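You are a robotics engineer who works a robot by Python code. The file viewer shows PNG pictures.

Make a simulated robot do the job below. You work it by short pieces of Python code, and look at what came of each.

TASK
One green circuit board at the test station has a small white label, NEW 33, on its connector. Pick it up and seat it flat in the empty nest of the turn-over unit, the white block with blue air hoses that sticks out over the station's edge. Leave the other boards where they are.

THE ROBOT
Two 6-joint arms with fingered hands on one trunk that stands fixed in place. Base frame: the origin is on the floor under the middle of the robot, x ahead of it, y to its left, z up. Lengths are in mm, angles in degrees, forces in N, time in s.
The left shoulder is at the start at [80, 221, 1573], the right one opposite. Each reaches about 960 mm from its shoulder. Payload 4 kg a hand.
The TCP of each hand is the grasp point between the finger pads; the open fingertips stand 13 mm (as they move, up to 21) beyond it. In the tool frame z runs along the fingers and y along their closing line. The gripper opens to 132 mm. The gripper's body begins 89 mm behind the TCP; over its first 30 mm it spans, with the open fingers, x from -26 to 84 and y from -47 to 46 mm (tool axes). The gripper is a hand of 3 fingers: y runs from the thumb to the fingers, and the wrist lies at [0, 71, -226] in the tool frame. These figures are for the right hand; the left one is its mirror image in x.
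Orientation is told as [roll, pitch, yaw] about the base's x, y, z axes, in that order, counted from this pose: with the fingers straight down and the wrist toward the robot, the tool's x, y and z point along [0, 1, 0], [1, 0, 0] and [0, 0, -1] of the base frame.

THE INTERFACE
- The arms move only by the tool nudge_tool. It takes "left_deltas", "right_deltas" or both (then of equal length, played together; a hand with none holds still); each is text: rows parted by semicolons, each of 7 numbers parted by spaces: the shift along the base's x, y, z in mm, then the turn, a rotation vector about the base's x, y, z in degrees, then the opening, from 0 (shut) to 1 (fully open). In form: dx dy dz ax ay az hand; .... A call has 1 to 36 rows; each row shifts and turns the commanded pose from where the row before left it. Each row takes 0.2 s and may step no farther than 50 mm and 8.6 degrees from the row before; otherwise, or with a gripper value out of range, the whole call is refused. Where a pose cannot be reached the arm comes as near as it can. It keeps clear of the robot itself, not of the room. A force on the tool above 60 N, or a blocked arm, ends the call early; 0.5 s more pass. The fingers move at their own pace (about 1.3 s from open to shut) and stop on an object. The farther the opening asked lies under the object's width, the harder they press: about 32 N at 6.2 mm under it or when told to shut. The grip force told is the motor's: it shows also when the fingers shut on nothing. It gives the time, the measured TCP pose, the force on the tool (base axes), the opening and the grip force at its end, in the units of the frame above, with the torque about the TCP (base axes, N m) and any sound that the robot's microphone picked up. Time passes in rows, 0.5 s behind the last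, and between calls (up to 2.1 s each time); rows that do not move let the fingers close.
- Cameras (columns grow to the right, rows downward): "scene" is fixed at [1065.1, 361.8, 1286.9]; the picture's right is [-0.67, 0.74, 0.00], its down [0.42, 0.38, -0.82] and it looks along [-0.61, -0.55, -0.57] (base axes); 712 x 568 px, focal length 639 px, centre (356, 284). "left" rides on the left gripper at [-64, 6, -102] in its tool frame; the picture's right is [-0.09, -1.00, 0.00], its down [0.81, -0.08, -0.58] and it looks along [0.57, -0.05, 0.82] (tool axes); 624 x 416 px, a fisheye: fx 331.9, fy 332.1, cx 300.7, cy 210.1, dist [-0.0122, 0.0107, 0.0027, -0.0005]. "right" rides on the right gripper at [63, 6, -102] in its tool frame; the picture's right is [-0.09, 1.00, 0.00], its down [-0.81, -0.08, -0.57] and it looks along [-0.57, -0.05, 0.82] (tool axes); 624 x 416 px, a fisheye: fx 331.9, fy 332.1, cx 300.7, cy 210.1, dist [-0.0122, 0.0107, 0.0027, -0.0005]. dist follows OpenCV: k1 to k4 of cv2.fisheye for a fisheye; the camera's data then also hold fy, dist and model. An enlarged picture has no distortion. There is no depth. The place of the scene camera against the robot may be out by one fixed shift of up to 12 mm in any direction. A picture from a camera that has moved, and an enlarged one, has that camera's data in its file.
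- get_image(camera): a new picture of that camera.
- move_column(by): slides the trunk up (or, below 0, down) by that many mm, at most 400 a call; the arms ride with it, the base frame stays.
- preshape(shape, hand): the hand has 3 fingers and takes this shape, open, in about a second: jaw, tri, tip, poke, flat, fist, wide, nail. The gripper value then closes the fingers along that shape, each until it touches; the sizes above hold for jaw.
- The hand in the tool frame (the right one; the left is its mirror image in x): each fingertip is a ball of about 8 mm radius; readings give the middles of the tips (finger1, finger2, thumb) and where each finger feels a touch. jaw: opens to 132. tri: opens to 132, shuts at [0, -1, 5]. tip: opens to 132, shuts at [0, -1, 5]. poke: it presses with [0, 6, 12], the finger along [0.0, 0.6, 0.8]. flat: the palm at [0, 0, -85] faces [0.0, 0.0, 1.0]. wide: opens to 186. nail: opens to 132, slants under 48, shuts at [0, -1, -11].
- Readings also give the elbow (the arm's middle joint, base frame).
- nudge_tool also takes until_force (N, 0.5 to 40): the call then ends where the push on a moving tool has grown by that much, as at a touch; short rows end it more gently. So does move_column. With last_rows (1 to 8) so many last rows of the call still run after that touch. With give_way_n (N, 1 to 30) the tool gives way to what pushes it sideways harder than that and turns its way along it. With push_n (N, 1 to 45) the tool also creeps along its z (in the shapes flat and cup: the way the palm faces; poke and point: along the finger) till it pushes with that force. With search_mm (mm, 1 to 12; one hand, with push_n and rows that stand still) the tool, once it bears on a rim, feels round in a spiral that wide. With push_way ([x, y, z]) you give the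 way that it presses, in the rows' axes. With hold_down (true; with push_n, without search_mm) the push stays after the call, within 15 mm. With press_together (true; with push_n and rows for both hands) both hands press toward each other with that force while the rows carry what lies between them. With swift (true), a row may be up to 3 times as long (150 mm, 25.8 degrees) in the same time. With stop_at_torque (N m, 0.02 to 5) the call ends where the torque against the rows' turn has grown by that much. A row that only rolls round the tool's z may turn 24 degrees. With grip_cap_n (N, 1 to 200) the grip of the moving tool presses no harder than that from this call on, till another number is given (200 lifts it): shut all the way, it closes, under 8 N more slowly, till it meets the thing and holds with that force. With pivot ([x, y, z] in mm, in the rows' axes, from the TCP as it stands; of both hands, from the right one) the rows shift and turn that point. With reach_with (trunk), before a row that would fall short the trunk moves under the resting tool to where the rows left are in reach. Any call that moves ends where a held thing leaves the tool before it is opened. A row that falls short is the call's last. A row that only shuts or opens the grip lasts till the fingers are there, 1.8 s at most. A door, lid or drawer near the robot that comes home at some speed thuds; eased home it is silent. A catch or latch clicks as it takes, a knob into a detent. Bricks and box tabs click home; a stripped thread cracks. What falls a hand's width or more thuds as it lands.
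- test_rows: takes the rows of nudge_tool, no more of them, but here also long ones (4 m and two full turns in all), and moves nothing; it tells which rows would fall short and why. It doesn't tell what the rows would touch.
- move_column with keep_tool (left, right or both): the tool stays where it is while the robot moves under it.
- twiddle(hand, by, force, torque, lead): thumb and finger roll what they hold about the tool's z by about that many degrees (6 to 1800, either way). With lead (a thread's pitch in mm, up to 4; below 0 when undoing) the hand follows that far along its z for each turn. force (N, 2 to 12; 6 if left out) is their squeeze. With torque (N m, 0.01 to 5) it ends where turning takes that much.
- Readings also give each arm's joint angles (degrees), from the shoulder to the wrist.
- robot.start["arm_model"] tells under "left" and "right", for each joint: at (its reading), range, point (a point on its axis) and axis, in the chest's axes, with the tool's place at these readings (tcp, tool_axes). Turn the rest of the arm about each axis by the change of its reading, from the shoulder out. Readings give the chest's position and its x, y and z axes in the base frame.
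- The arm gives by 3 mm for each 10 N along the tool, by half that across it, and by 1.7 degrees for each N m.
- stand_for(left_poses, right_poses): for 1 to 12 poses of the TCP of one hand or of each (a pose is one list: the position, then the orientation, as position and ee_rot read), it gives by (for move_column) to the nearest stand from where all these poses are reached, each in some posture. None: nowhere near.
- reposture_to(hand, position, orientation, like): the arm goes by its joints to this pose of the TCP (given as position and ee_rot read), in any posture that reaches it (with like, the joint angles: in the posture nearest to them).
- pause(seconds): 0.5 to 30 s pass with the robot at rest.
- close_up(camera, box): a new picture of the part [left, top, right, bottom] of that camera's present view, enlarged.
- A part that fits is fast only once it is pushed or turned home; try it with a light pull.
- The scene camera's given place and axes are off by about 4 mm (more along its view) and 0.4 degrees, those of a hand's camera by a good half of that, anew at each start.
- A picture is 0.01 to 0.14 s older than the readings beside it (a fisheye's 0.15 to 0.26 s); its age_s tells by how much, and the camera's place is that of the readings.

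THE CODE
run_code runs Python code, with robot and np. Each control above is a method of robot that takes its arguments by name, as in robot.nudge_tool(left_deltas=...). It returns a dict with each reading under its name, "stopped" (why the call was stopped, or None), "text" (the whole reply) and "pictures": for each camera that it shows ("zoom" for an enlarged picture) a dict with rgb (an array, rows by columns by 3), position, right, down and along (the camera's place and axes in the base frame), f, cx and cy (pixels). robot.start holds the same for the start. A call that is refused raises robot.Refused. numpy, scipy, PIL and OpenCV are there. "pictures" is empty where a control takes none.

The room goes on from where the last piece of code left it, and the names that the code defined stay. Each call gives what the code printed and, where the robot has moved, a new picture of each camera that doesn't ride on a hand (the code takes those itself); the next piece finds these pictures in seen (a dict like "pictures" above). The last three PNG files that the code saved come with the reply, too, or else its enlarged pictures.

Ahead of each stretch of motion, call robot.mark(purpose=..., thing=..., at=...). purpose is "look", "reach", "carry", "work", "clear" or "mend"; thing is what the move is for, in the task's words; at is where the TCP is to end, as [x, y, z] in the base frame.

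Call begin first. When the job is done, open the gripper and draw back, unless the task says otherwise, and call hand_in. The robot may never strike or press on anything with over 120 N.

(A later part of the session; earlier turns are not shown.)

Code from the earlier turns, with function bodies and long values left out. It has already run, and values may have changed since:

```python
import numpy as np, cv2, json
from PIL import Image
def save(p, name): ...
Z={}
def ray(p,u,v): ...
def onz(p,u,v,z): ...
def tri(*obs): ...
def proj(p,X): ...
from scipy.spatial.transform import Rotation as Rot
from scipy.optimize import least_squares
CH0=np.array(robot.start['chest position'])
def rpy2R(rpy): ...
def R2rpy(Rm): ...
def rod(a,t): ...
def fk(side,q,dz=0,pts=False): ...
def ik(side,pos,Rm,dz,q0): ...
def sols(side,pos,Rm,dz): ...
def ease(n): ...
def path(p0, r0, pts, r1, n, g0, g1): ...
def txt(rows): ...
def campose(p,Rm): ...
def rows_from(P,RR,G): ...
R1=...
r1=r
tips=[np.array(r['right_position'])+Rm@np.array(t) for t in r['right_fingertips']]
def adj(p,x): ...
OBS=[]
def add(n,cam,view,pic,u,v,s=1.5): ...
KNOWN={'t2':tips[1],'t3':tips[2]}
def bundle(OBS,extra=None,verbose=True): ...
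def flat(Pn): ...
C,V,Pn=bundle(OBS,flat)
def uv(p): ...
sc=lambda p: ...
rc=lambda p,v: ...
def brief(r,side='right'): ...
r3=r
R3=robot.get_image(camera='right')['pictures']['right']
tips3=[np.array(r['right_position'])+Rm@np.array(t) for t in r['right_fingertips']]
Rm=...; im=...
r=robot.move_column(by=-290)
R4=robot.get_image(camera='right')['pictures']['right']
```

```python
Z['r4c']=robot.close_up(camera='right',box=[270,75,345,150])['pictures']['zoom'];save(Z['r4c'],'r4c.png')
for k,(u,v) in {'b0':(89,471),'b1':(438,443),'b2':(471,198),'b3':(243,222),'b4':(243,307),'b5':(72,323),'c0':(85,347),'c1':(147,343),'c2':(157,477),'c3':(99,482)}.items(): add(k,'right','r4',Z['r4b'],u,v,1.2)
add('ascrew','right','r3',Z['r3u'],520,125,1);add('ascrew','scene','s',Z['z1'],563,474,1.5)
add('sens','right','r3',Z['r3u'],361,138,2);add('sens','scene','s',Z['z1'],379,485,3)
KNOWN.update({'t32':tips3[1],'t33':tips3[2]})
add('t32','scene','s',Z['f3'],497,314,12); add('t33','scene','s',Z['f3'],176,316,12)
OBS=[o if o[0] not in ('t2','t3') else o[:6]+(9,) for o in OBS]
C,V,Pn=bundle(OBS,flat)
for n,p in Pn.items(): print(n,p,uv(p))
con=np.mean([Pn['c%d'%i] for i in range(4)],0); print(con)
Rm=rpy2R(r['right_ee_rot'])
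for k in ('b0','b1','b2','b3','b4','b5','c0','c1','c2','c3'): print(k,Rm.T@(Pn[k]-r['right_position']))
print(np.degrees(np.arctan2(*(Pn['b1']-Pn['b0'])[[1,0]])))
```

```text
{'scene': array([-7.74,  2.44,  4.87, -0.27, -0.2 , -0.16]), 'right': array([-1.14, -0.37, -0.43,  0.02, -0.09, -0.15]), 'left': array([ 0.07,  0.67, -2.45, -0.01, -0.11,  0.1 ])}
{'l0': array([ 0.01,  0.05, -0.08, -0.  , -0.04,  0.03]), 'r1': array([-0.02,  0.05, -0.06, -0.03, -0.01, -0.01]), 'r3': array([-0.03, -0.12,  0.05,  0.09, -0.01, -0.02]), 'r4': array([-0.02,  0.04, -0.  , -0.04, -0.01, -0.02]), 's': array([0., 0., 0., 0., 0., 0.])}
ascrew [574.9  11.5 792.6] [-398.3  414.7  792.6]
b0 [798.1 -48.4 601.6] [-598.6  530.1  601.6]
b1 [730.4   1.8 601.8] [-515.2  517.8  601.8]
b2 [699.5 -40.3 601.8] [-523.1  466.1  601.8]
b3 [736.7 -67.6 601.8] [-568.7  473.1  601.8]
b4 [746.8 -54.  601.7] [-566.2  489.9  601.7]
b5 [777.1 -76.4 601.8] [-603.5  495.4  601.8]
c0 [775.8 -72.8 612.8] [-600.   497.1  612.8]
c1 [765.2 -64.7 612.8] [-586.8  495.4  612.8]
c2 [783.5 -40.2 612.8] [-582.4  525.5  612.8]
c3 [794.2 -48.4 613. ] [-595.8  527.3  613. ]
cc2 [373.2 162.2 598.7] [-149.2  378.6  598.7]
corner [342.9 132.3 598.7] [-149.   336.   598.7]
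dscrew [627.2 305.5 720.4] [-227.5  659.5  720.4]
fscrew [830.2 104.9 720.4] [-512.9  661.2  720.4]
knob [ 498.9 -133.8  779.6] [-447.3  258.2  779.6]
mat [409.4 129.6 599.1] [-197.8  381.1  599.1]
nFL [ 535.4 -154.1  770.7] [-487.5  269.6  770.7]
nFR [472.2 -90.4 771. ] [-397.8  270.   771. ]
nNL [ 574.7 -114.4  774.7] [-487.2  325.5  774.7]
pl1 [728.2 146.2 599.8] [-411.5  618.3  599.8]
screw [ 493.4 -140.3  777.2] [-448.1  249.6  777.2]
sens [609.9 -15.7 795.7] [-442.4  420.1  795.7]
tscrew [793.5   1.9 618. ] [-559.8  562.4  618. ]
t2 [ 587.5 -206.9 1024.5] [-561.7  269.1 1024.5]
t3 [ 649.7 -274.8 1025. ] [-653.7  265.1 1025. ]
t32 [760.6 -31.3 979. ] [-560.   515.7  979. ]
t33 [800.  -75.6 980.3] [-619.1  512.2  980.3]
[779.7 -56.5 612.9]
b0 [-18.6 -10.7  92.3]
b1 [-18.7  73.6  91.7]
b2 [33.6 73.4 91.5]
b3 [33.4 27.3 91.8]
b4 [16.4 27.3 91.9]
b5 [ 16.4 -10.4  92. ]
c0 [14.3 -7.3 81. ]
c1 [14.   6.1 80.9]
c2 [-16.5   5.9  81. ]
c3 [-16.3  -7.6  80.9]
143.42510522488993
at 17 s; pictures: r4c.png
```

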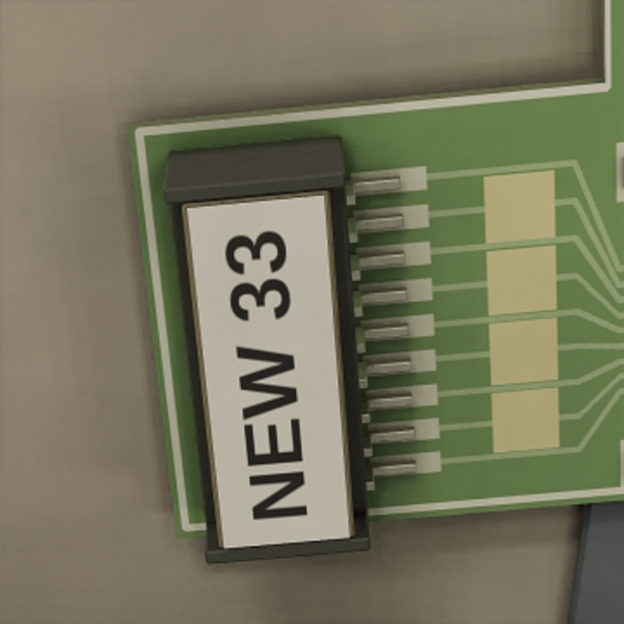

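```python
G=np.array([779.5,-56.3,613.0])
rr,P,RR=path(r['right_position'],r['right_ee_rot'],[G],[0,0,143.5],8,0.3,0.2)
print(robot.test_rows(right_deltas=txt(rr))['text'])
dzn=r['chest position'][2]-CH0[2]
pf,Rf=fk('right',r['right_joint angles'],dzn); off=np.array(r['right_position'])-pf; print('model offset',off,dzn)
for dz in (dzn,dzn-5,dzn-10):
  for z in (622,614):
    q,e=ik('right',np.array([G[0],G[1],z])-off,rpy2R([0,0,143.5]),dz,r['right_joint angles']);pp=fk('right',q,dz,True)[2]
    a,b=pp[4]+off,pp[5]+off
    d=(a-b)/np.linalg.norm(a-b)
    print(round(dz),z,q,round(e,1),[uv(b+d*s).round().tolist() for s in (0,60,100,130,230)])
```

```text
every row is in reach
right fingertips at the last pose, as now bent (base frame): [[749.0, -50.0, 607.0], [763.0, -31.0, 607.0], [802.0, -75.0, 608.0]]
model offset [ 3.  0. -3.] -487.8000000000002
-488 622 [ -17.8   56.2    0.    30.6  -35.1  -65.4 -116.8] 0.0 [[-521.0, 501.0, 848.0], [-494.0, 448.0, 851.0], [-475.0, 412.0, 853.0], [-462.0, 385.0, 855.0], [-416.0, 297.0, 860.0]]
-488 614 [ -17.8   57.     0.    27.8  -35.6  -63.7 -115.5] 0.0 [[-521.0, 501.0, 840.0], [-494.0, 448.0, 845.0], [-476.0, 412.0, 849.0], [-462.0, 386.0, 852.0], [-416.0, 297.0, 861.0]]
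-493 622 [ -17.8   55.9    0.    32.2  -34.7  -66.4 -117.6] 0.0 [[-521.0, 501.0, 848.0], [-494.0, 448.0, 850.0], [-475.0, 412.0, 851.0], [-462.0, 385.0, 852.0], [-416.0, 296.0, 855.0]]
-493 614 [ -17.8   56.5    0.    29.6  -35.3  -64.8 -116.4] 0.0 [[-521.0, 501.0, 840.0], [-494.0, 448.0, 844.0], [-475.0, 412.0, 846.0], [-462.0, 385.0, 848.0], [-416.0, 297.0, 855.0]]
-498 622 [ -17.8   55.6    0.    33.6  -34.5  -67.3 -118.3] 0.0 [[-521.0, 501.0, 848.0], [-494.0, 447.0, 848.0], [-475.0, 412.0, 849.0], [-462.0, 385.0, 850.0], [-416.0, 296.0, 851.0]]
-498 614 [ -17.8   56.1    0.    31.2  -34.9  -65.8 -117.1] 0.0 [[-521.0, 501.0, 840.0], [-494.0, 448.0, 842.0], [-475.0, 412.0, 844.0], [-462.0, 385.0, 846.0], [-416.0, 296.0, 850.0]]
at 17 s; pictures: scene
```

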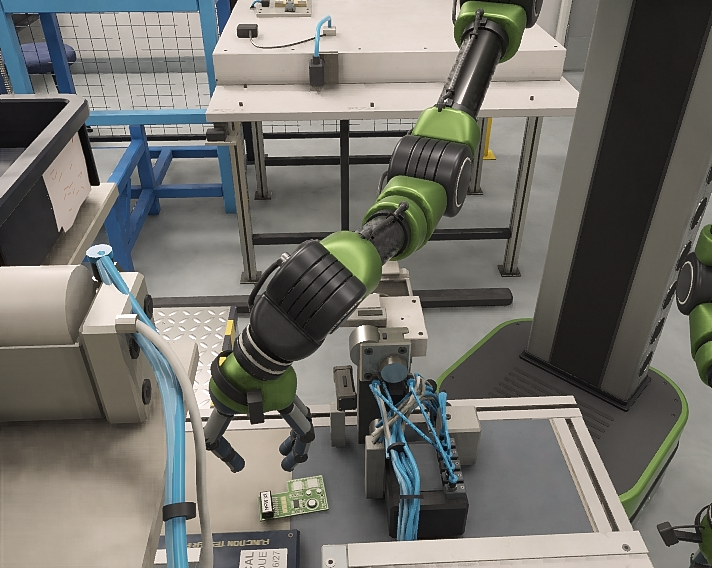

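```python
rr,P,RR=path(r['right_position'],r['right_ee_rot'],[[779.5,-56.3,622]],[0,0,143.5],8,0.3,0.2)
r=robot.nudge_tool(right_deltas=txt(rr)); brief(r); r5=r
R5=robot.get_image(camera='right')['pictures']['right']
Z['r5b']=robot.close_up(camera='right',box=[220,100,420,260])['pictures']['zoom'];save(Z['r5b'],'r5b.png')
Z['s5']=robot.close_up(camera='scene',box=[215,445,345,549])['pictures']['zoom'];save(Z['s5'],'s5.png')
Z['fa']=robot.close_up(camera='scene',box=[280,250,460,394])['pictures']['zoom'];save(Z['fa'],'fa.png')
print(proj(rc(Z['r5b'],'r4'),[Pn[k] for k in ('c0','c1','c2','c3','b0','b5')]))
```

```text
t 18.6 stopped None
  position [779.3, -57.1, 621.3]
  ee_rot [-0.1, -0.4, 143.5]
  wrist_force [-1.1, -0.5, 0.0]
  wrist_torque [0.0, -0.04, 0.0]
  opening 27.2
  finger_force 0.2
  fingertips [[12.0, 22.8, 4.7], [-11.9, 22.0, 4.6], [0.4, -22.1, 4.6]]
  joint angles [-17.7, 56.2, 0.0, 30.5, -34.7, -65.2, -116.9]
  elbow [395.9, -119.4, 905.5]
  chest [3.3, 1.1, 1084.2] []
[[194.4 222.5]
 [302.3 214.9]
 [314.2 415.6]
 [219.2 422.6]
 [201.7 393. ]
 [171.8 174.8]]
at 19 s; pictures: scene, r5b.png, s5.png, fa.png
```

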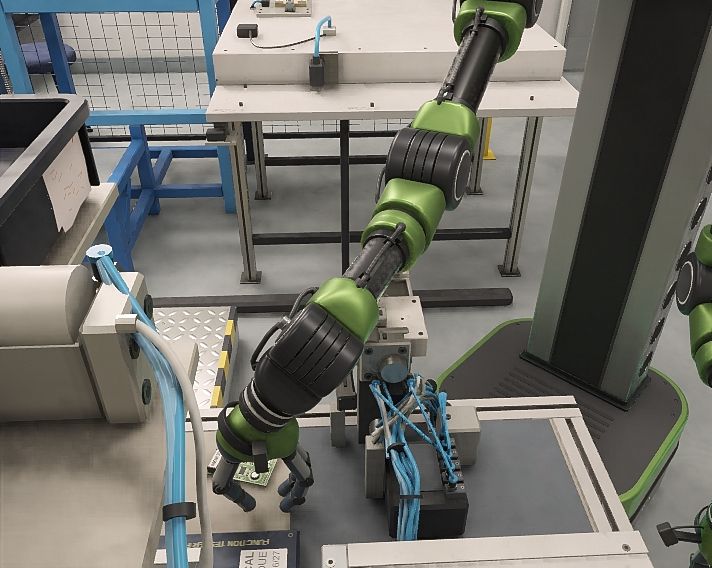

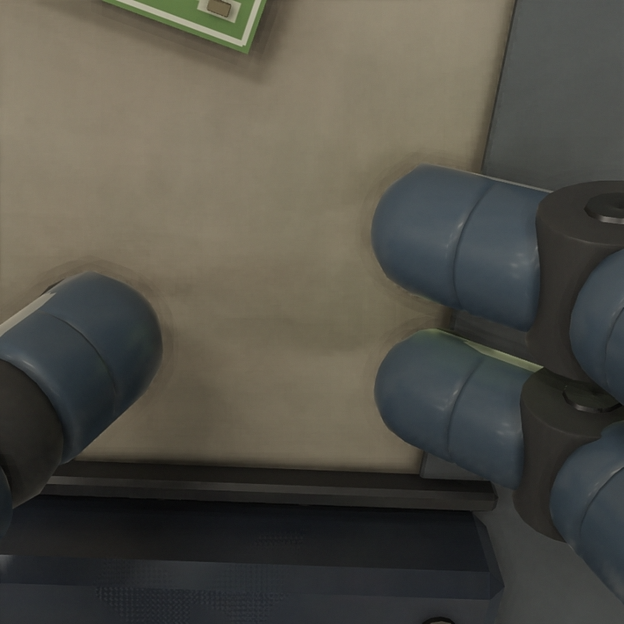

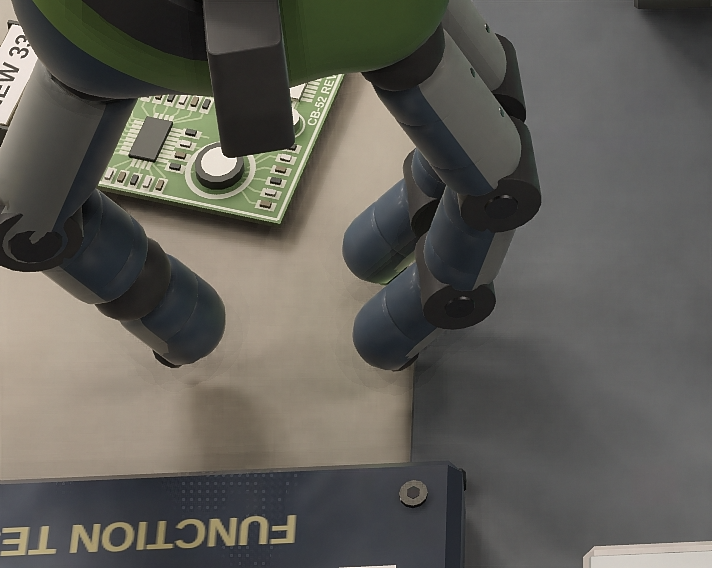

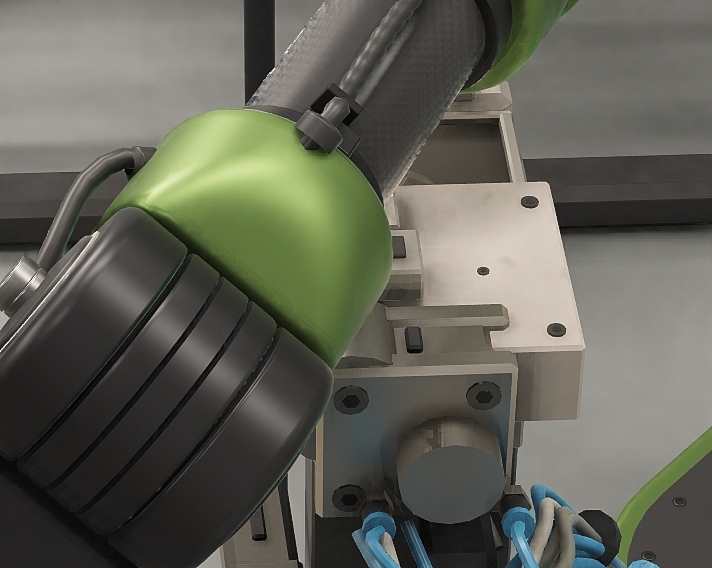

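```python
print(r['text'])
R5=robot.get_image(camera='right')['pictures']['right'];save(R5,'R5.png')
Z['r5c']=robot.close_up(camera='right',box=[110,0,330,150])['pictures']['zoom'];save(Z['r5c'],'r5c.png')
Z['s5b']=robot.close_up(camera='scene',box=[190,410,310,506])['pictures']['zoom'];save(Z['s5b'],'s5b.png')
```

```text
t: 18.6
left_position: [407.2, 401.9, 403.7]
left_ee_rot: [0.1, -24.8, 28.7]
left_wrist_force: [0.6, 0.8, 0.5]
left_wrist_torque: [-0.02, -0.02, -0.06]
left_opening: 131.9
left_finger_force: 0.1
left_shape: jaw
left_fingertips: [[-11.4, 74.3, 4.3], [12.3, 73.8, 4.3], [0.1, -75.3, 3.7]]
left_joint angles: [29.0, -5.1, 0.0, 90.0, -0.1, -99.9, -0.3]
left_elbow: [83.7, 221.5, 708.9]
right_position: [779.3, -57.1, 621.3]
right_ee_rot: [-0.1, -0.4, 143.5]
right_wrist_force: [-1.1, -0.5, 0.0]
right_wrist_torque: [0.0, -0.04, 0.0]
right_opening: 27.2
right_finger_force: 0.2
right_shape: jaw
right_fingertips: [[12.0, 22.8, 4.7], [-11.9, 22.0, 4.6], [0.4, -22.1, 4.6]]
right_joint angles: [-17.7, 56.2, 0.0, 30.5, -34.7, -65.2, -116.9]
right_elbow: [395.9, -119.4, 905.5]
right joints allow a turn about the tool's z of: [0.0, -40.0]
trunk travel left (down, up): [-335.0, 505.0]
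chest position: [3.3, 1.1, 1084.2]
chest axes: [[1.0, 0.0, -0.0027], [0.0, 1.0, -0.0008], [0.0027, 0.0008, 1.0]]
at 19 s; pictures: R5.png, r5c.png, s5b.png
```

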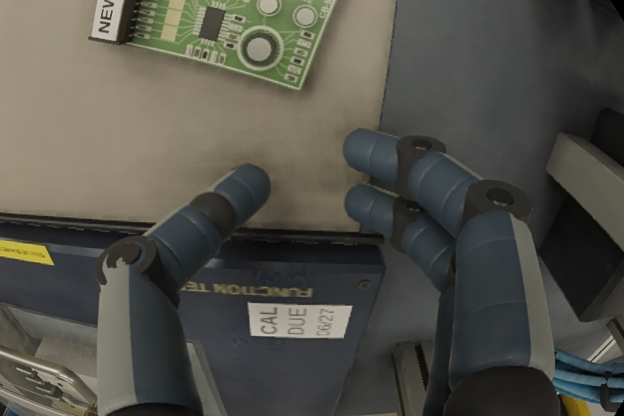

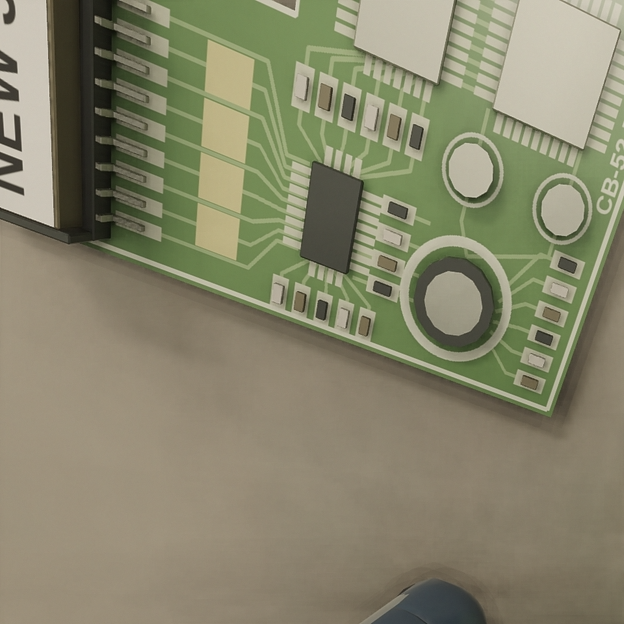

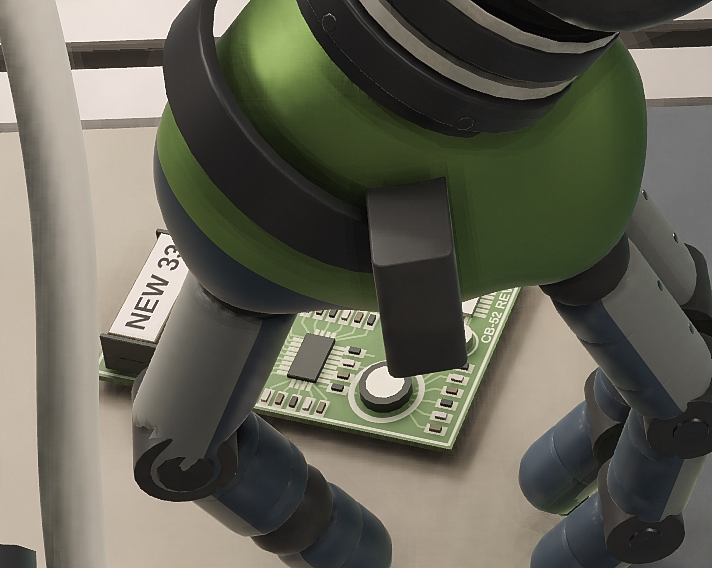

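```python
p5=rc(Z['r5c'],'r4'); ps=sc(Z['s5b'])
zb=601.7; zc=612.9
b1=onz(p5,552,416,zb); e=onz(p5,100,247,zb); e2=onz(p5,624,243,zb)
print('b1',b1,'yaw',np.degrees(np.arctan2(*(b1-e)[[1,0]])),np.degrees(np.arctan2(*(b1-e2)[[1,0]])))
print('c2',onz(p5,69,242,zc))
b1s=onz(ps,452,446,zb); b0s=onz(ps,98,375,zb)
print('scene b1',b1s,'b0',b0s,np.linalg.norm(b1s-b0s),np.degrees(np.arctan2(*(b1s-b0s)[[1,0]])))
print('scene c3,c0',onz(ps,101,335,zc),onz(ps,157,230,zc))
print('tri b1',tri((p5,552,416),(ps,452,446)))
# board model in its own frame: origin connector centre, a along the length, b across
yaw0=np.degrees(np.arctan2(*(Pn['b1']-Pn['b0'])[[1,0]]))
def Rz(a): return Rot.from_euler('z',a,degrees=True).as_matrix()
BM={k:Rz(-yaw0)@(Pn[k]-[con[0],con[1],zb]) for k in ('b0','b1','b2','b3','b4','b5','c0','c1','c2','c3')}
print(BM)
yaw1=np.degrees(np.arctan2(*(b1-e)[[1,0]]))
con1=b1-Rz(yaw1)@BM['b1']; print('new connector',con1,uv(con1),yaw1)
for k in BM: print(k,con1+Rz(yaw1)@BM[k],uv(con1+Rz(yaw1)@BM[k]))
```

```text
b1 [759.1 -81.2 601.7] yaw 118.21648600261506 24.98227861802991
c2 [ 789.8 -142.7  612.9]
scene b1 [758.9 -82.  601.7] b0 [ 798.9 -154.   601.7] 82.3969933500259 119.06303966627713
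scene c3,c0 [ 796.3 -153.9  612.9] [ 769.9 -168.4  612.9]
tri b1 (array([759. , -81.5, 602.4]), [0.14288536444798333, 0.1428853644479441])
{'b0': array([-10. , -17.5,  -0.1]), 'b1': array([ 74.3, -17.5,   0.1]), 'b2': array([74.1, 34.8,  0.1]), 'b3': array([27.9, 34.5,  0.1]), 'b4': array([27.9, 17.6, -0. ]), 'b5': array([-9.8, 17.5,  0.1]), 'c0': array([-6.6, 15.4, 11.1]), 'c1': array([ 6.8, 15.1, 11.1]), 'c2': array([  6.7, -15.4,  11.1]), 'c3': array([ -6.8, -15.2,  11.3])}
new connector [ 778.8 -155.   601.6] [-660.3  441.1  601.6] 118.21648600261506
b0 [ 798.9 -155.6  601.6] [-674.9  454.9  601.6]
b1 [759.1 -81.2 601.7] [-594.2  479.3  601.7]
b2 [ 713.1 -106.2  601.7] [-579.3  429.2  601.7]
b3 [ 735.2 -146.7  601.7] [-623.6  416.1  601.7]
b4 [ 750.1 -138.7  601.6] [-628.5  432.3  601.6]
b5 [ 767.9 -171.9  601.7] [-664.6  421.5  601.7]
c0 [ 768.3 -168.1  612.7] [-662.1  424.4  612.7]
c1 [ 762.2 -156.2  612.7] [-649.4  428.5  612.7]
c2 [ 789.2 -141.9  612.7] [-658.3  457.7  612.7]
c3 [ 795.4 -153.8  612.9] [-671.2  453.6  612.9]
at 19 s; pictures: none, as the robot has not moved
```

```python
H=[778.6,-155.0,636]
p0=np.array(r['right_position'])
rr,P,RR=path(p0,r['right_ee_rot'],[p0+[0,0,50],[778.6,-150,665],H],[0,0,118.7],11,0.2,0.2)
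print(np.array(P))
t=robot.test_rows(right_deltas=txt(rr));print(t['text'])
q,e=ik('right',np.array([778.6,-155,614])-off,rpy2R([0,0,118.7]),dzn,r['right_joint angles']);pp=fk('right',q,dzn,True)[2]
a,b=pp[4]+off,pp[5]+off; d=(a-b)/np.linalg.norm(a-b); print(q,e,[uv(b+d*s).round().tolist() for s in (0,60,100,130,230,300)])
if 'fall short' not in t['text']:
    robot.mark(purpose='mend',thing='board NEW 33, which shifted on the station: reach its connector anew',at=[778.6,-155,615.5])
    r=robot.nudge_tool(right_deltas=txt(rr)); brief(r); r6=r
    R6=robot.get_image(camera='right')['pictures']['right'];save(R6,'R6.png')
    Z['r6b']=robot.close_up(camera='right',box=[230,80,390,240])['pictures']['zoom'];save(Z['r6b'],'r6b.png')
    M={k:con1+Rz(118.7)@BM[k] for k in BM}
    print(proj(rc(Z['r6b'],'r4'),[M[k] for k in ('c0','c1','c2','c3','b0','b5')]))
```

```text
[[ 779.3  -57.1  621.3]
 [ 779.3  -57.2  624.5]
 [ 779.3  -59.1  633.2]
 [ 779.2  -66.6  644.6]
 [ 779.1  -79.6  653. ]
 [ 779.   -95.6  657.5]
 [ 778.9 -112.8  658.2]
 [ 778.8 -129.3  655.7]
 [ 778.7 -143.1  650.3]
 [ 778.6 -151.8  643.1]
 [ 778.6 -154.5  637.9]
 [ 778.6 -155.   636. ]]
every row is in reach
right fingertips at the last pose, as now bent (base frame): [[757.0, -142.0, 631.0], [778.0, -130.0, 631.0], [788.0, -174.0, 632.0]]
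[-10.9  58.    0.   25.6 -39.6 -73.7 -99.7] 5.1735675362569325e-12 [[-592.0, 461.0, 840.0], [-559.0, 411.0, 846.0], [-536.0, 378.0, 851.0], [-520.0, 354.0, 854.0], [-464.0, 272.0, 865.0], [-425.0, 214.0, 873.0]]
t 21.2 stopped None
  position [777.9, -155.8, 635.6]
  ee_rot [0.2, -0.3, 118.7]
  wrist_force [0.2, 0.0, 0.0]
  wrist_torque [0.0, -0.01, -0.03]
  opening 27.2
  finger_force 0.1
  fingertips [[12.0, 22.8, 4.7], [-11.9, 22.0, 4.6], [0.4, -22.1, 4.6]]
  joint angles [-10.8, 56.1, 0.0, 33.1, -38.6, -78.0, -103.5]
  elbow [411.1, -156.5, 907.4]
  chest [3.4, 0.9, 1084.2] []
[[209.5 225.3]
 [331.3 216.8]
 [346.1 452.9]
 [237.5 460.7]
 [217.7 431.4]
 [184.1 174.3]]
at 21 s; pictures: scene, R6.png, r6b.png
```

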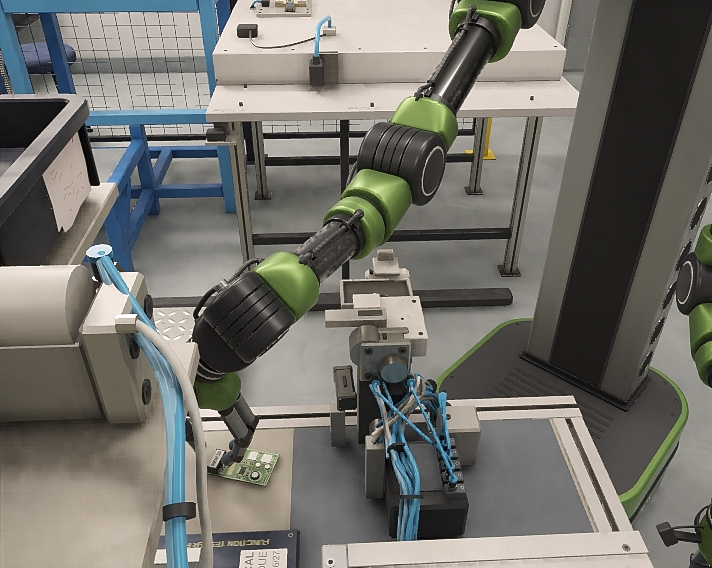

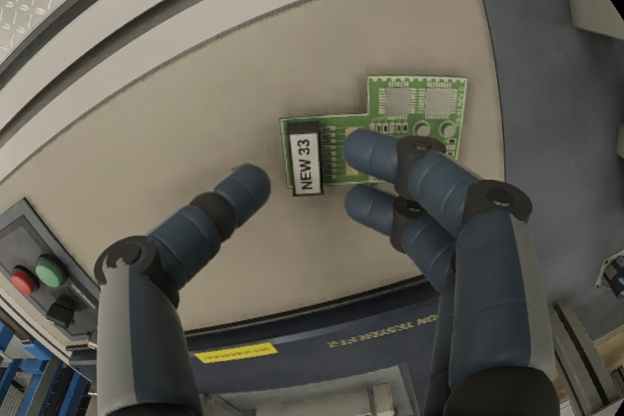

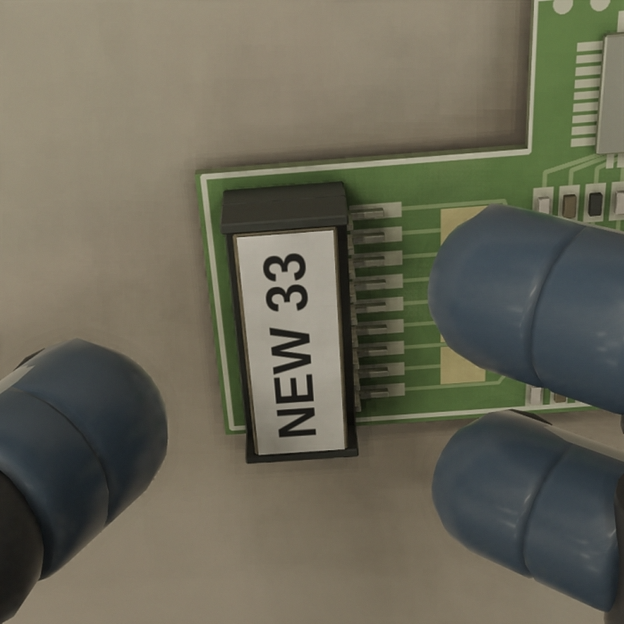

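```python
p6=rc(Z['r6b'],'r4'); Rm=rpy2R(r['right_ee_rot'])
cs=[onz(p6,u,v,zc) for u,v in ((221,227),(348,220),(358,456),(247,463))]
for c_ in cs: print(c_,Rm.T@(c_-r['right_position']))
con2=np.mean(cs,0); print(con2, Rm.T@(con2-r['right_position']))
b5=onz(p6,196,171,zb); b4=onz(p6,533,154,zb); b0=onz(p6,224,434,zb)
b2=onz(rc(R6,'r4'),467.5,78,zb); b3=onz(rc(R6,'r4'),367.5,74.5,zb)
print(np.degrees(np.arctan2(*(b4-b5)[[1,0]])),np.degrees(np.arctan2(*(b0-b5)[[1,0]]))+90,np.degrees(np.arctan2(*(b2-b3)[[1,0]])),np.linalg.norm(b0-b5),np.linalg.norm(b4-b5))
for n_,c_ in (('b5',b5),('b4',b4),('b0',b0),('b2',b2)): print(n_,Rm.T@(c_-r['right_position']))
# fingertips as the camera sees them, placed at tool z = 5
for u,v in ((515,290),(508,490),(90,418)):
    o,d=ray(p6,u,v); o=Rm.T@(o-r['right_position']); d=Rm.T@d; print('tip',o+d*(5-o[2])/d[2])
```

```text
[ 768.1 -167.   612.9] [13.9 -5.2 22.7]
[ 761.8 -154.6  612.9] [13.5  8.7 22.8]
[ 788.8 -140.3  612.9] [-17.1   8.2  22.7]
[ 795.2 -152.5  612.9] [-16.8  -5.5  22.6]
[ 778.5 -153.6  612.9] [-1.6  1.6 22.7]
116.43773088272452 117.342703062839 117.09499033218755 35.70368941838224 38.88797013458709
b5 [16.5 -8.3 33.9]
b4 [15.  30.6 34.1]
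b0 [-19.2  -9.1  33.8]
b2 [32.1 76.3 34.4]
tip [12. 24.  5.]
tip [-11.5  23.8   5. ]
tip [  1.4 -19.6   5. ]
at 21 s; pictures: none, as the robot has not moved
```

```python
g=0.2
rows=[[0.8,0.5,-4,0,0,-0.7,g],[0.6,0.4,-4,0,0,-0.6,g],[0.3,0.2,-3,0,0,-0.2,g],[0,0,-2,0,0,0,g],[0,0,-1.5,0,0,0,g]]+[[0,0,-0.8,0,0,0,g]]*11
robot.mark(purpose='reach',thing='connector of board NEW 33',at=[779.6,-154.7,615])
r=robot.nudge_tool(right_deltas=txt(rows),until_force=2.0); print(r['text']); r7=r
Z['r7b']=robot.close_up(camera='right',box=[230,100,390,260])['pictures']['zoom'];save(Z['r7b'],'r7b.png')
Z['s7']=robot.close_up(camera='scene',box=[185,415,305,511])['pictures']['zoom'];save(Z['s7'],'s7.png')
```

```text
t: 23.7
left_position: [407.2, 401.8, 403.8]
left_ee_rot: [0.1, -24.9, 28.7]
left_wrist_force: [0.0, 0.3, 0.6]
left_wrist_torque: [-0.01, 0.01, 0.04]
left_opening: 131.9
left_finger_force: 0.2
left_shape: jaw
left_fingertips: [[-11.4, 74.3, 4.3], [12.3, 73.8, 4.3], [0.1, -75.3, 3.7]]
left_joint angles: [29.0, -5.1, 0.0, 89.9, -0.1, -99.9, -0.3]
left_elbow: [83.7, 221.5, 708.9]
right_position: [781.5, -154.3, 619.7]
right_ee_rot: [0.3, 0.1, 117.2]
right_wrist_force: [-0.8, 0.3, 1.9]
right_wrist_torque: [0.07, 0.03, 0.01]
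right_opening: 26.4
right_finger_force: 0.1
right_shape: jaw
right_fingertips: [[12.0, 22.8, 4.7], [-11.6, 21.2, 5.2], [0.4, -22.1, 4.6]]
right_touch: [-, [-12.5, 19.9, 14.2], -]
right_joint angles: [-11.0, 61.9, 0.0, 18.6, -40.4, -72.4, -96.4]
right_elbow: [423.0, -152.0, 940.3]
right joints allow a turn about the tool's z of: [0.0, -60.0]
trunk travel left (down, up): [-336.0, 504.0]
chest position: [3.0, 0.9, 1084.2]
chest axes: [[1.0, 0.0, -0.0025], [0.0, 1.0, -0.0007], [0.0025, 0.0007, 1.0]]
stopped in row 10 (right hand): the force on the tool changed by as much as was asked; the commanded pose now lies on the row's line, as far along as the tool got
at 24 s; pictures: scene, r7b.png, s7.png
```

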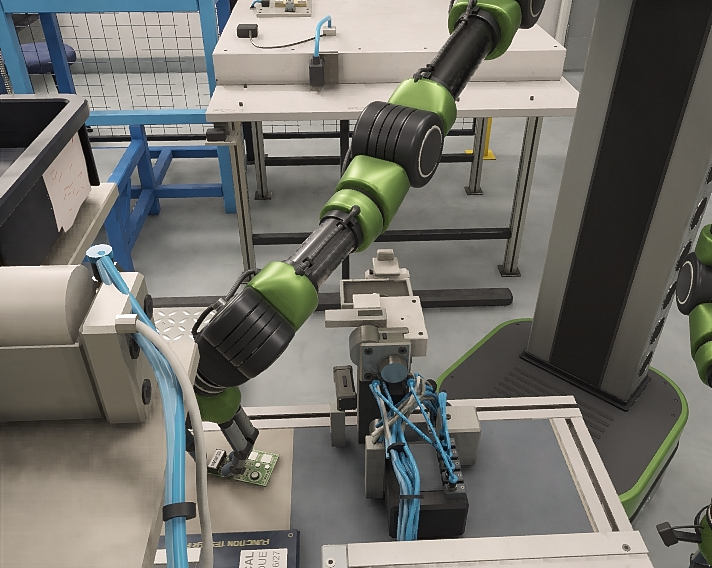

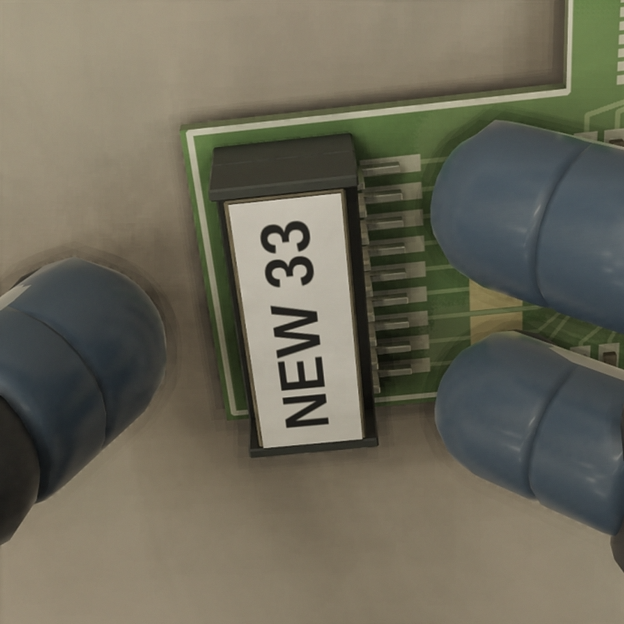

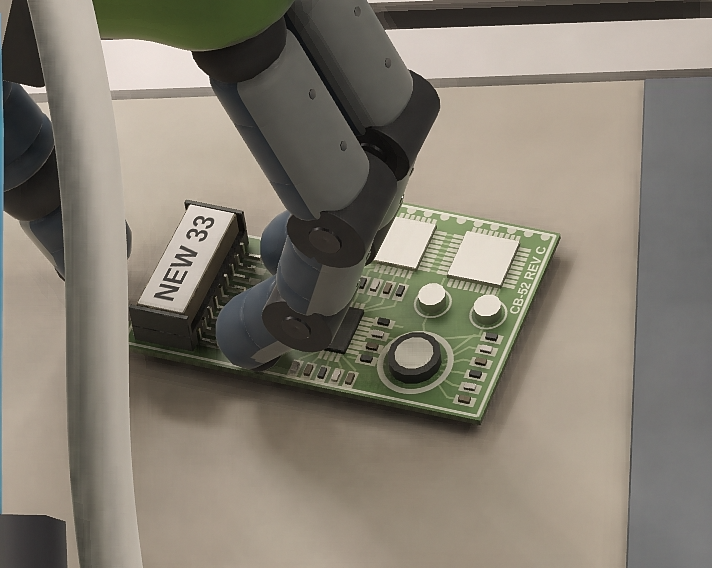

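```python
def intool(p,r,u,v,zt):
    Rm=rpy2R(r['right_ee_rot']); o,d=ray(p,u,v); o=Rm.T@(o-r['right_position']); d=Rm.T@d; return o+d*(zt-o[2])/d[2]
p7=rc(Z['r7b'],'r4')
for zt in (2,4,6):
    cs=np.array([intool(p7,r,u,v,zt) for u,v in ((209,196),(359,186),(378,446),(250,456))])
    print(zt,cs[:,:2].tolist().__repr__()[:0],cs.mean(0),[np.linalg.norm(cs[i]-cs[i-1]).round(1) for i in range(4)], np.degrees(np.arctan2(*(cs[0]+cs[1]-cs[2]-cs[3])[[1,0]])).round(1))
for zt in (13,15,17):
    bs=np.array([intool(p7,r,u,v,zt) for u,v in ((226,420),(180,126),(571,93))]); print(zt,bs.round(1).tolist(),np.linalg.norm(bs[0]-bs[1]).round(1),np.linalg.norm(bs[2]-bs[1]).round(1))
for u,v in ((517,207),(512,411),(88,338)): print('tip',intool(p7,r,u,v,5))
```

```text
2  [2.7 1.9 2. ] [np.float64(29.7), np.float64(13.8), np.float64(29.4), np.float64(13.5)] -1.2
4  [1.6 1.8 4. ] [np.float64(30.3), np.float64(14.0), np.float64(29.9), np.float64(13.8)] -1.2
6  [0.4 1.8 6. ] [np.float64(30.9), np.float64(14.3), np.float64(30.5), np.float64(14.0)] -1.2
13 [[-14.7, -7.8, 13.0], [20.4, -8.3, 13.0], [20.2, 29.7, 13.0]] 35.1 38.0
15 [[-16.1, -8.0, 15.0], [19.7, -8.5, 15.0], [19.5, 30.1, 15.0]] 35.7 38.7
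17 [[-17.4, -8.3, 17.0], [18.9, -8.8, 17.0], [18.8, 30.5, 17.0]] 36.4 39.3
tip [12.6 23.4  5. ]
tip [-10.9  23.4   5. ]
tip [  2.  -19.7   5. ]
at 24 s; pictures: none, as the robot has not moved
```

```python
robot.mark(purpose='reach',thing='grip the connector of board NEW 33',at=[781,-154.5,620])
r=robot.nudge_tool(right_deltas=txt([[-0.5,-0.3,0.4,0,0,0,0.12],[0,0,0,0,0,0,0],[0,0,0,0,0,0,0]]),grip_cap_n=12); brief(r); print(r.get('right_touch')); r8=r
Z['r8b']=robot.close_up(camera='right',box=[230,100,390,260])['pictures']['zoom'];save(Z['r8b'],'r8b.png')
Z['s8']=robot.close_up(camera='scene',box=[185,415,305,511])['pictures']['zoom'];save(Z['s8'],'s8.png')
Z['r8c']=robot.close_up(camera='right',box=[260,60,520,260])['pictures']['zoom'];save(Z['r8c'],'r8c.png')
```

```text
t 25.6 stopped None
  position [779.1, -153.9, 620.2]
  ee_rot [0.3, 0.1, 117.2]
  wrist_force [0.0, 0.1, -0.4]
  wrist_torque [0.01, 0.01, 0.02]
  opening 11.5
  finger_force 12.4
  fingertips [[11.5, 12.8, 5.4], [-11.8, 13.2, 4.3], [0.4, -13.1, 2.9]]
  joint angles [-11.0, 60.0, 0.0, 22.6, -40.1, -74.1, -97.9]
  elbow [416.4, -153.9, 930.1]
  chest [3.3, 0.9, 1084.2] [('right_touch', [[11.8, 8.2, 4.8], [-11.1, 7.2, 4.8], [-0.2, -6.9, 4.5]])]
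[[11.8, 8.2, 4.8], [-11.1, 7.2, 4.8], [-0.2, -6.9, 4.5]]
at 26 s; pictures: scene, r8b.png, s8.png, r8c.png
```

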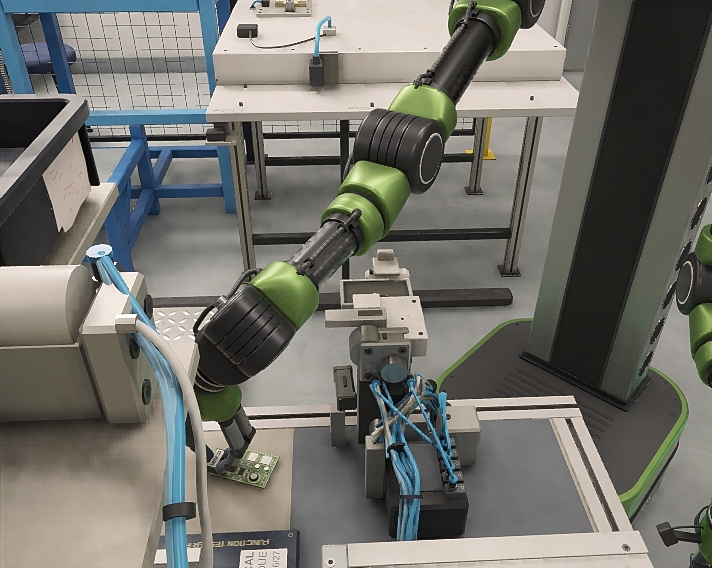

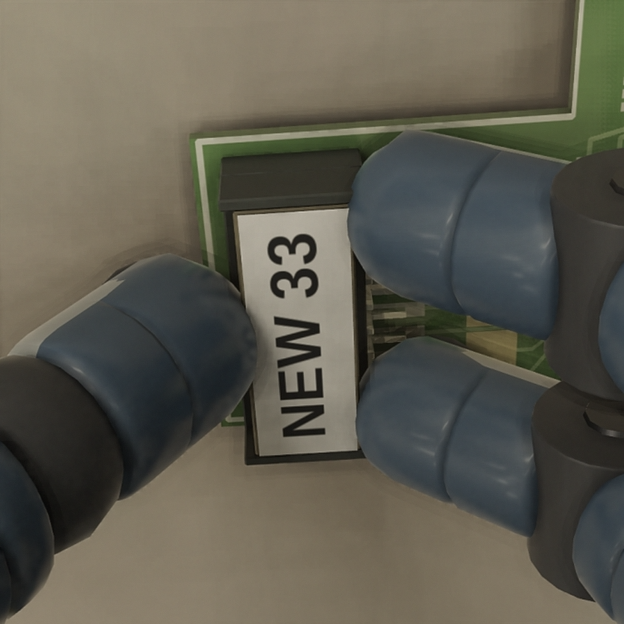

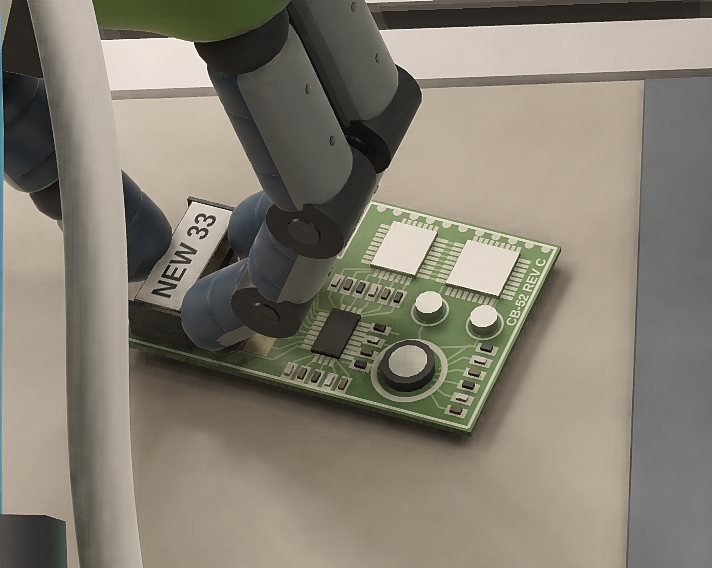

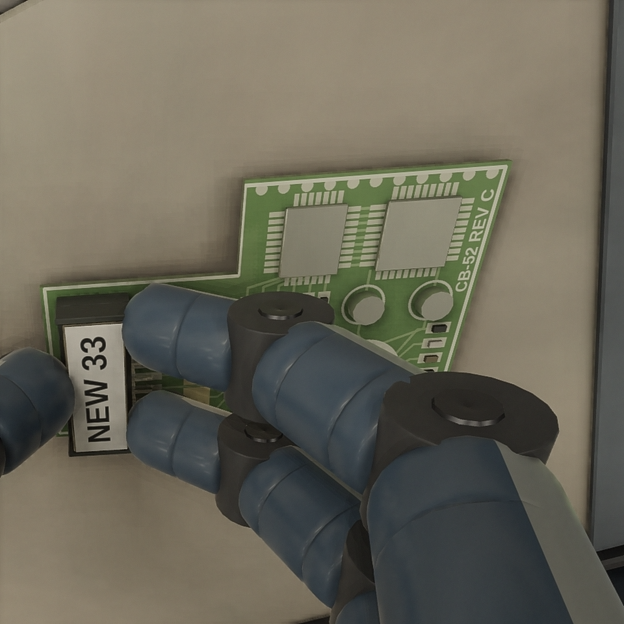

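```python
robot.mark(purpose='carry',thing='board NEW 33 to the nest of the turn-over unit',at=[552,-119,788])
r=robot.nudge_tool(right_deltas=txt([[0,0,dz_,0,0,0,0] for dz_ in (2,4,7,7,5)])); brief(r); r9=r
Z['r9c']=robot.close_up(camera='right',box=[260,60,520,260])['pictures']['zoom'];save(Z['r9c'],'r9c.png')
Z['s9']=robot.close_up(camera='scene',box=[185,405,305,501])['pictures']['zoom'];save(Z['s9'],'s9.png')
```

```text
t 27.0 stopped None
  position [779.8, -154.8, 644.3]
  ee_rot [0.3, 0.2, 117.2]
  wrist_force [-0.2, 0.2, -0.6]
  wrist_torque [0.0, -0.06, 0.0]
  opening 11.5
  finger_force 12.1
  fingertips [[12.6, 14.4, 5.0], [-11.8, 13.2, 4.3], [0.4, -13.1, 2.9]]
  joint angles [-11.0, 57.6, 0.0, 31.6, -39.1, -79.0, -102.1]
  elbow [410.7, -158.1, 913.3]
  chest [3.4, 0.9, 1084.2] [('right_touch', [[12.1, 7.7, 5.2], [-10.4, 6.8, 5.3], [-0.1, -6.7, 4.2]])]
at 27 s; pictures: scene, r9c.png, s9.png
```

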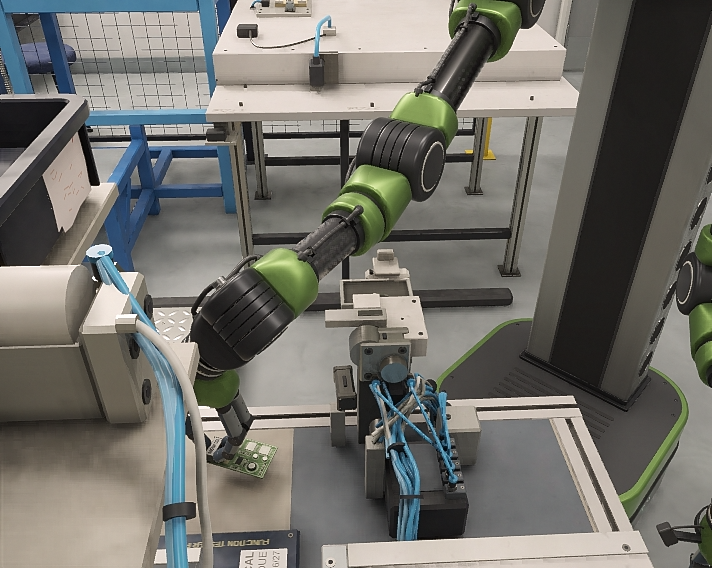

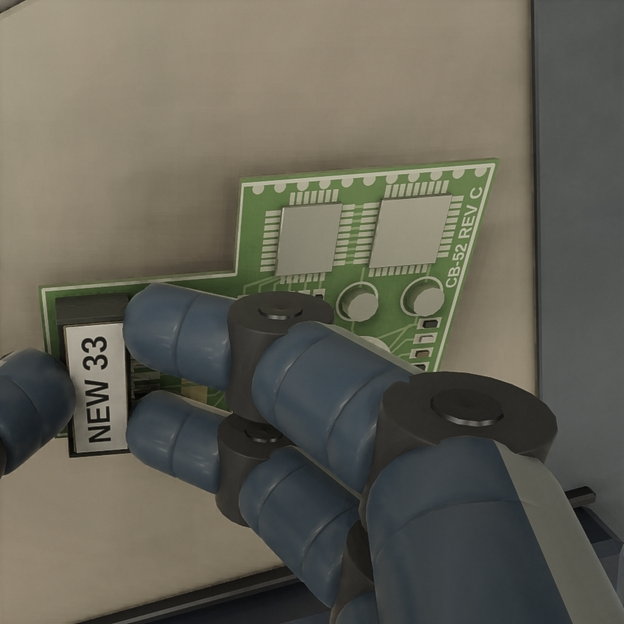

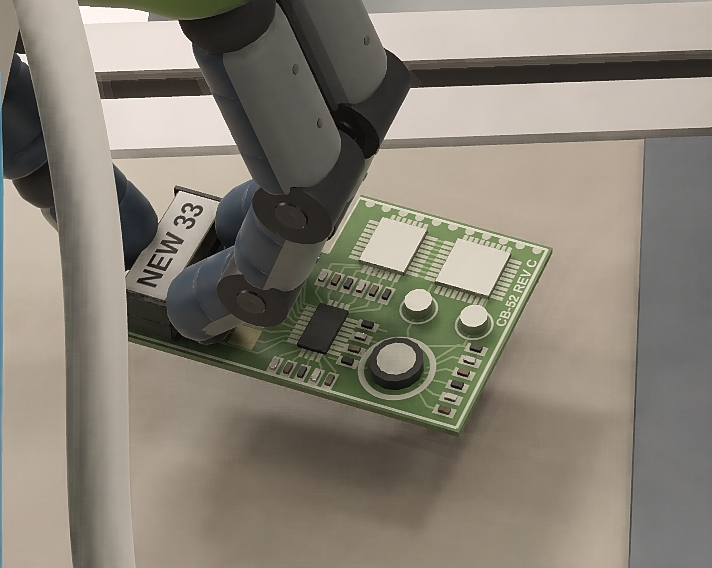

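```python
BMod={'b0':[-10,-17.5,0],'b1':[74,-17.5,0],'b2':[74,34.5,0],'b3':[28,34.5,0],'b4':[28,17.5,0],'b5':[-10,17.5,0],'c0':[-6.8,15.2,11],'c1':[6.8,15.2,11],'c2':[6.8,-15.2,11],'c3':[-6.8,-15.2,11]}
def pnp(obs,x0):
    def f(x):
        Rb=Rot.from_euler('xyz',x[3:],degrees=True).as_matrix()
        return np.concatenate([(proj(p,x[:3]+Rb@np.array(BMod[k],float))[0]-[u,v]) for p,k,u,v in obs])
    s=least_squares(f,x0); return s.x,np.abs(s.fun).max()
def board_in_tool(x,r):
    Rm=rpy2R(r['right_ee_rot']);Rb=Rot.from_euler('xyz',x[3:],degrees=True).as_matrix()
    return {k:Rm.T@(x[:3]+Rb@np.array(v,float)-r['right_position']) for k,v in BMod.items()}
p8=rc(Z['r8c'],'r4');p9=rc(Z['r9c'],'r4')
o8=[(p8,'b2',511,160),(p8,'b3',243,180),(p8,'b4',238,274),(p8,'b5',41,286),(p8,'c0',55,320),(p8,'c3',69,457),(sc(Z['s8']),'b1',471,431),(sc(Z['s8']),'b2',562,246)]
o9=[(p9,'b2',499,159),(p9,'b3',240,179),(p9,'b4',235,272),(p9,'b5',39,286),(p9,'c0',55,320),(p9,'c3',70,458),(sc(Z['s9']),'b1',459,431),(sc(Z['s9']),'b2',553,248)]
for o,rr_ in ((o8,r8),(o9,r9)):
    for oo in (o[:6],o):
        x,e=pnp(oo,np.r_[np.array(rr_['right_position'])-[0,0,15],0,0,117]);print(x,round(e,1),{k:v.round(1).tolist() for k,v in board_in_tool(x,rr_).items() if k in ('b0','b1','b2','b5')})
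def xy(u,v,z): return np.array([(v-u)/2**.5,(u+v)/2**.5,z])
HV=xy(-475,306.5,826)
rr,P,RR=path(np.array(r['right_position'])+[0,0,190],r['right_ee_rot'],[xy(-590,320,840),HV],[0,0,135],14,0,0)
q=r['right_joint angles']
for p,Rm in list(zip(P,RR))[::2]:
    q,e=ik('right',p-off,Rm,dzn+190,q);pp=fk('right',q,dzn+190,True)[2];print(uv(p),q,round(e,1),uv(pp[3]),uv(pp[4]))
q,e=ik('right',xy(-475,306.5,786)-off,RR[-1],dzn+190,q);pp=fk('right',q,dzn+190,True)[2];print(q,round(e,1),uv(pp[3]),uv(pp[4]))
```

```text
[ 778.8 -154.2  605.6   -1.5   -0.1  116.1] 1.2 {'b0': [-17.0, -10.4, 14.0], 'b1': [-18.6, 73.6, 13.7], 'b2': [33.4, 74.5, 15.4], 'b5': [17.9, -9.8, 15.2]}
[ 778.6 -154.6  605.6    0.9    2.1  115.2] 4.1 {'b0': [-16.4, -11.0, 14.4], 'b1': [-19.3, 72.9, 17.3], 'b2': [32.6, 74.7, 16.7], 'b5': [18.5, -9.8, 14.0]}
[ 779.9 -153.3  629.8   -1.9    2.2  115.8] 1.6 {'b0': [-18.1, -9.1, 13.4], 'b1': [-20.2, 74.9, 16.4], 'b2': [31.8, 76.1, 18.4], 'b5': [16.9, -8.2, 14.8]}
[ 779.6 -153.8  630.     0.3    4.2  114.9] 4.0 {'b0': [-17.5, -9.7, 13.6], 'b1': [-20.9, 74.1, 19.5], 'b2': [31.1, 76.2, 19.5], 'b5': [17.5, -8.2, 13.6]}
[-660.9  441.9  834.3] [ -11.    57.4    0.    32.   -39.2  -79.4 -102.3] 0.0 [-399.9  179.5 1104. ] [-460.9  269.9 1065. ]
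[-653.1  429.1  834.9] [ -10.9   51.7    0.    43.3  -38.5  -83.1 -106.7] 0.0 [-389.9  163.7 1071.4] [-453.   256.8 1043. ]
[-628.2  394.3  835.8] [ -10.9   41.     0.    63.4  -37.3  -88.7 -114.7] 0.0 [-365.9  128.  1016.1] [-430.7  223.6 1006.5]
[-596.2  360.9  835.7] [ -11.5   32.3    0.    78.5  -36.5  -92.3 -120.6] 0.0 [-340.3   94.7  977.7] [-404.2  191.3  981.3]
[-561.   335.3  834.1] [ -13.    25.4    0.    89.6  -35.9  -94.7 -124.5] 0.0 [-315.5   66.2  951.9] [-376.7  163.9  964. ]
[-522.7  317.4  831.1] [ -15.4   19.7    0.    98.1  -35.7  -96.3 -126.7] 0.0 [-291.8   41.5  933.9] [-348.3  141.2  951.3]
[-487.3  308.3  827.5] [ -18.5   15.5    0.   103.5  -35.8  -97.5 -127.3] 0.0 [-272.9   23.1  923.1] [-323.8  125.3  943.1]
[-475.   306.5  826. ] [ -19.8   14.3    0.   105.   -35.9  -97.8 -127.2] 0.0 [-267.    17.6  920.3] [-315.7  120.8  940.7]
[ -19.8   12.2    0.   100.8  -35.6  -92.7 -123.5] 0.0 [-261.6    6.   915.8] [-310.9  110.6  923.7]
at 27 s; pictures: none, as the robot has not moved
```

```python
pw=rc(Z['r1w'],'r1')
for zt in (771,774):
    print(zt,[uv(onz(pw,u,v,zt)).round(1).tolist() for u,v in ((104,231),(533,231),(450,499),(59,499))])
r=robot.move_column(by=190); brief(r)
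# tool orientation that levels the board and squares it with the nest
Rt=Rot.from_rotvec(np.radians(2.5)*np.array([np.cos(np.radians(45)),np.sin(np.radians(45)),0])).as_matrix()@rpy2R([0,0,136.5])
print('far end up?',(Rt@[0,74,0]).round(1),R2rpy(Rt))
HV=xy(-475,306.5,826)
rr,P,RR=path(r['right_position'],r['right_ee_rot'],[xy(-590,320,842),HV],R2rpy(Rt),14,0,0)
print(np.abs(np.array(rr)).max(0)); t=robot.test_rows(right_deltas=txt(rr));print(t['text'])
Z['r10c']=robot.close_up(camera='right',box=[260,60,520,260])['pictures']['zoom'];save(Z['r10c'],'r10c.png')
R10=robot.get_image(camera='right')['pictures']['right'];save(R10,'R10.png'); r10=r
```

```text
771 [[-487.4, 269.4, 771.0], [-399.3, 269.8, 771.0], [-398.2, 326.0, 771.0], [-486.2, 325.6, 771.0]]
774 [[-488.4, 268.8, 774.0], [-401.1, 269.2, 774.0], [-400.0, 324.9, 774.0], [-487.2, 324.5, 774.0]]
t 30.1 stopped None
  position [779.6, -154.3, 832.9]
  ee_rot [0.3, 0.2, 117.2]
  wrist_force [0.7, 0.5, 0.1]
  wrist_torque [-0.01, -0.02, -0.03]
  opening 11.1
  finger_force 12.1
  fingertips [[11.6, 13.1, 5.2], [-11.8, 13.2, 4.3], [-0.1, -13.1, 3.5]]
  joint angles [-11.0, 57.2, 0.0, 32.5, -39.0, -79.5, -102.5]
  elbow [409.5, -154.6, 1101.3]
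  chest [4.2, 0.5, 1272.5] [('right_touch', [[11.2, 7.1, 4.7], [-10.7, 6.8, 4.8], [0.2, -6.9, 4.5]])]
far end up? [-53.6  50.9   3.2] [ -0.1  -2.5 136.5]
[24.3 10.1  2.2  0.2  0.1  1.8  0. ]
every row is in reach
right fingertips at the last pose, as now bent (base frame): [[534.0, -119.0, 823.0], [551.0, -102.0, 823.0], [562.0, -129.0, 823.0]]
at 30 s; pictures: scene, r10c.png, R10.png
```

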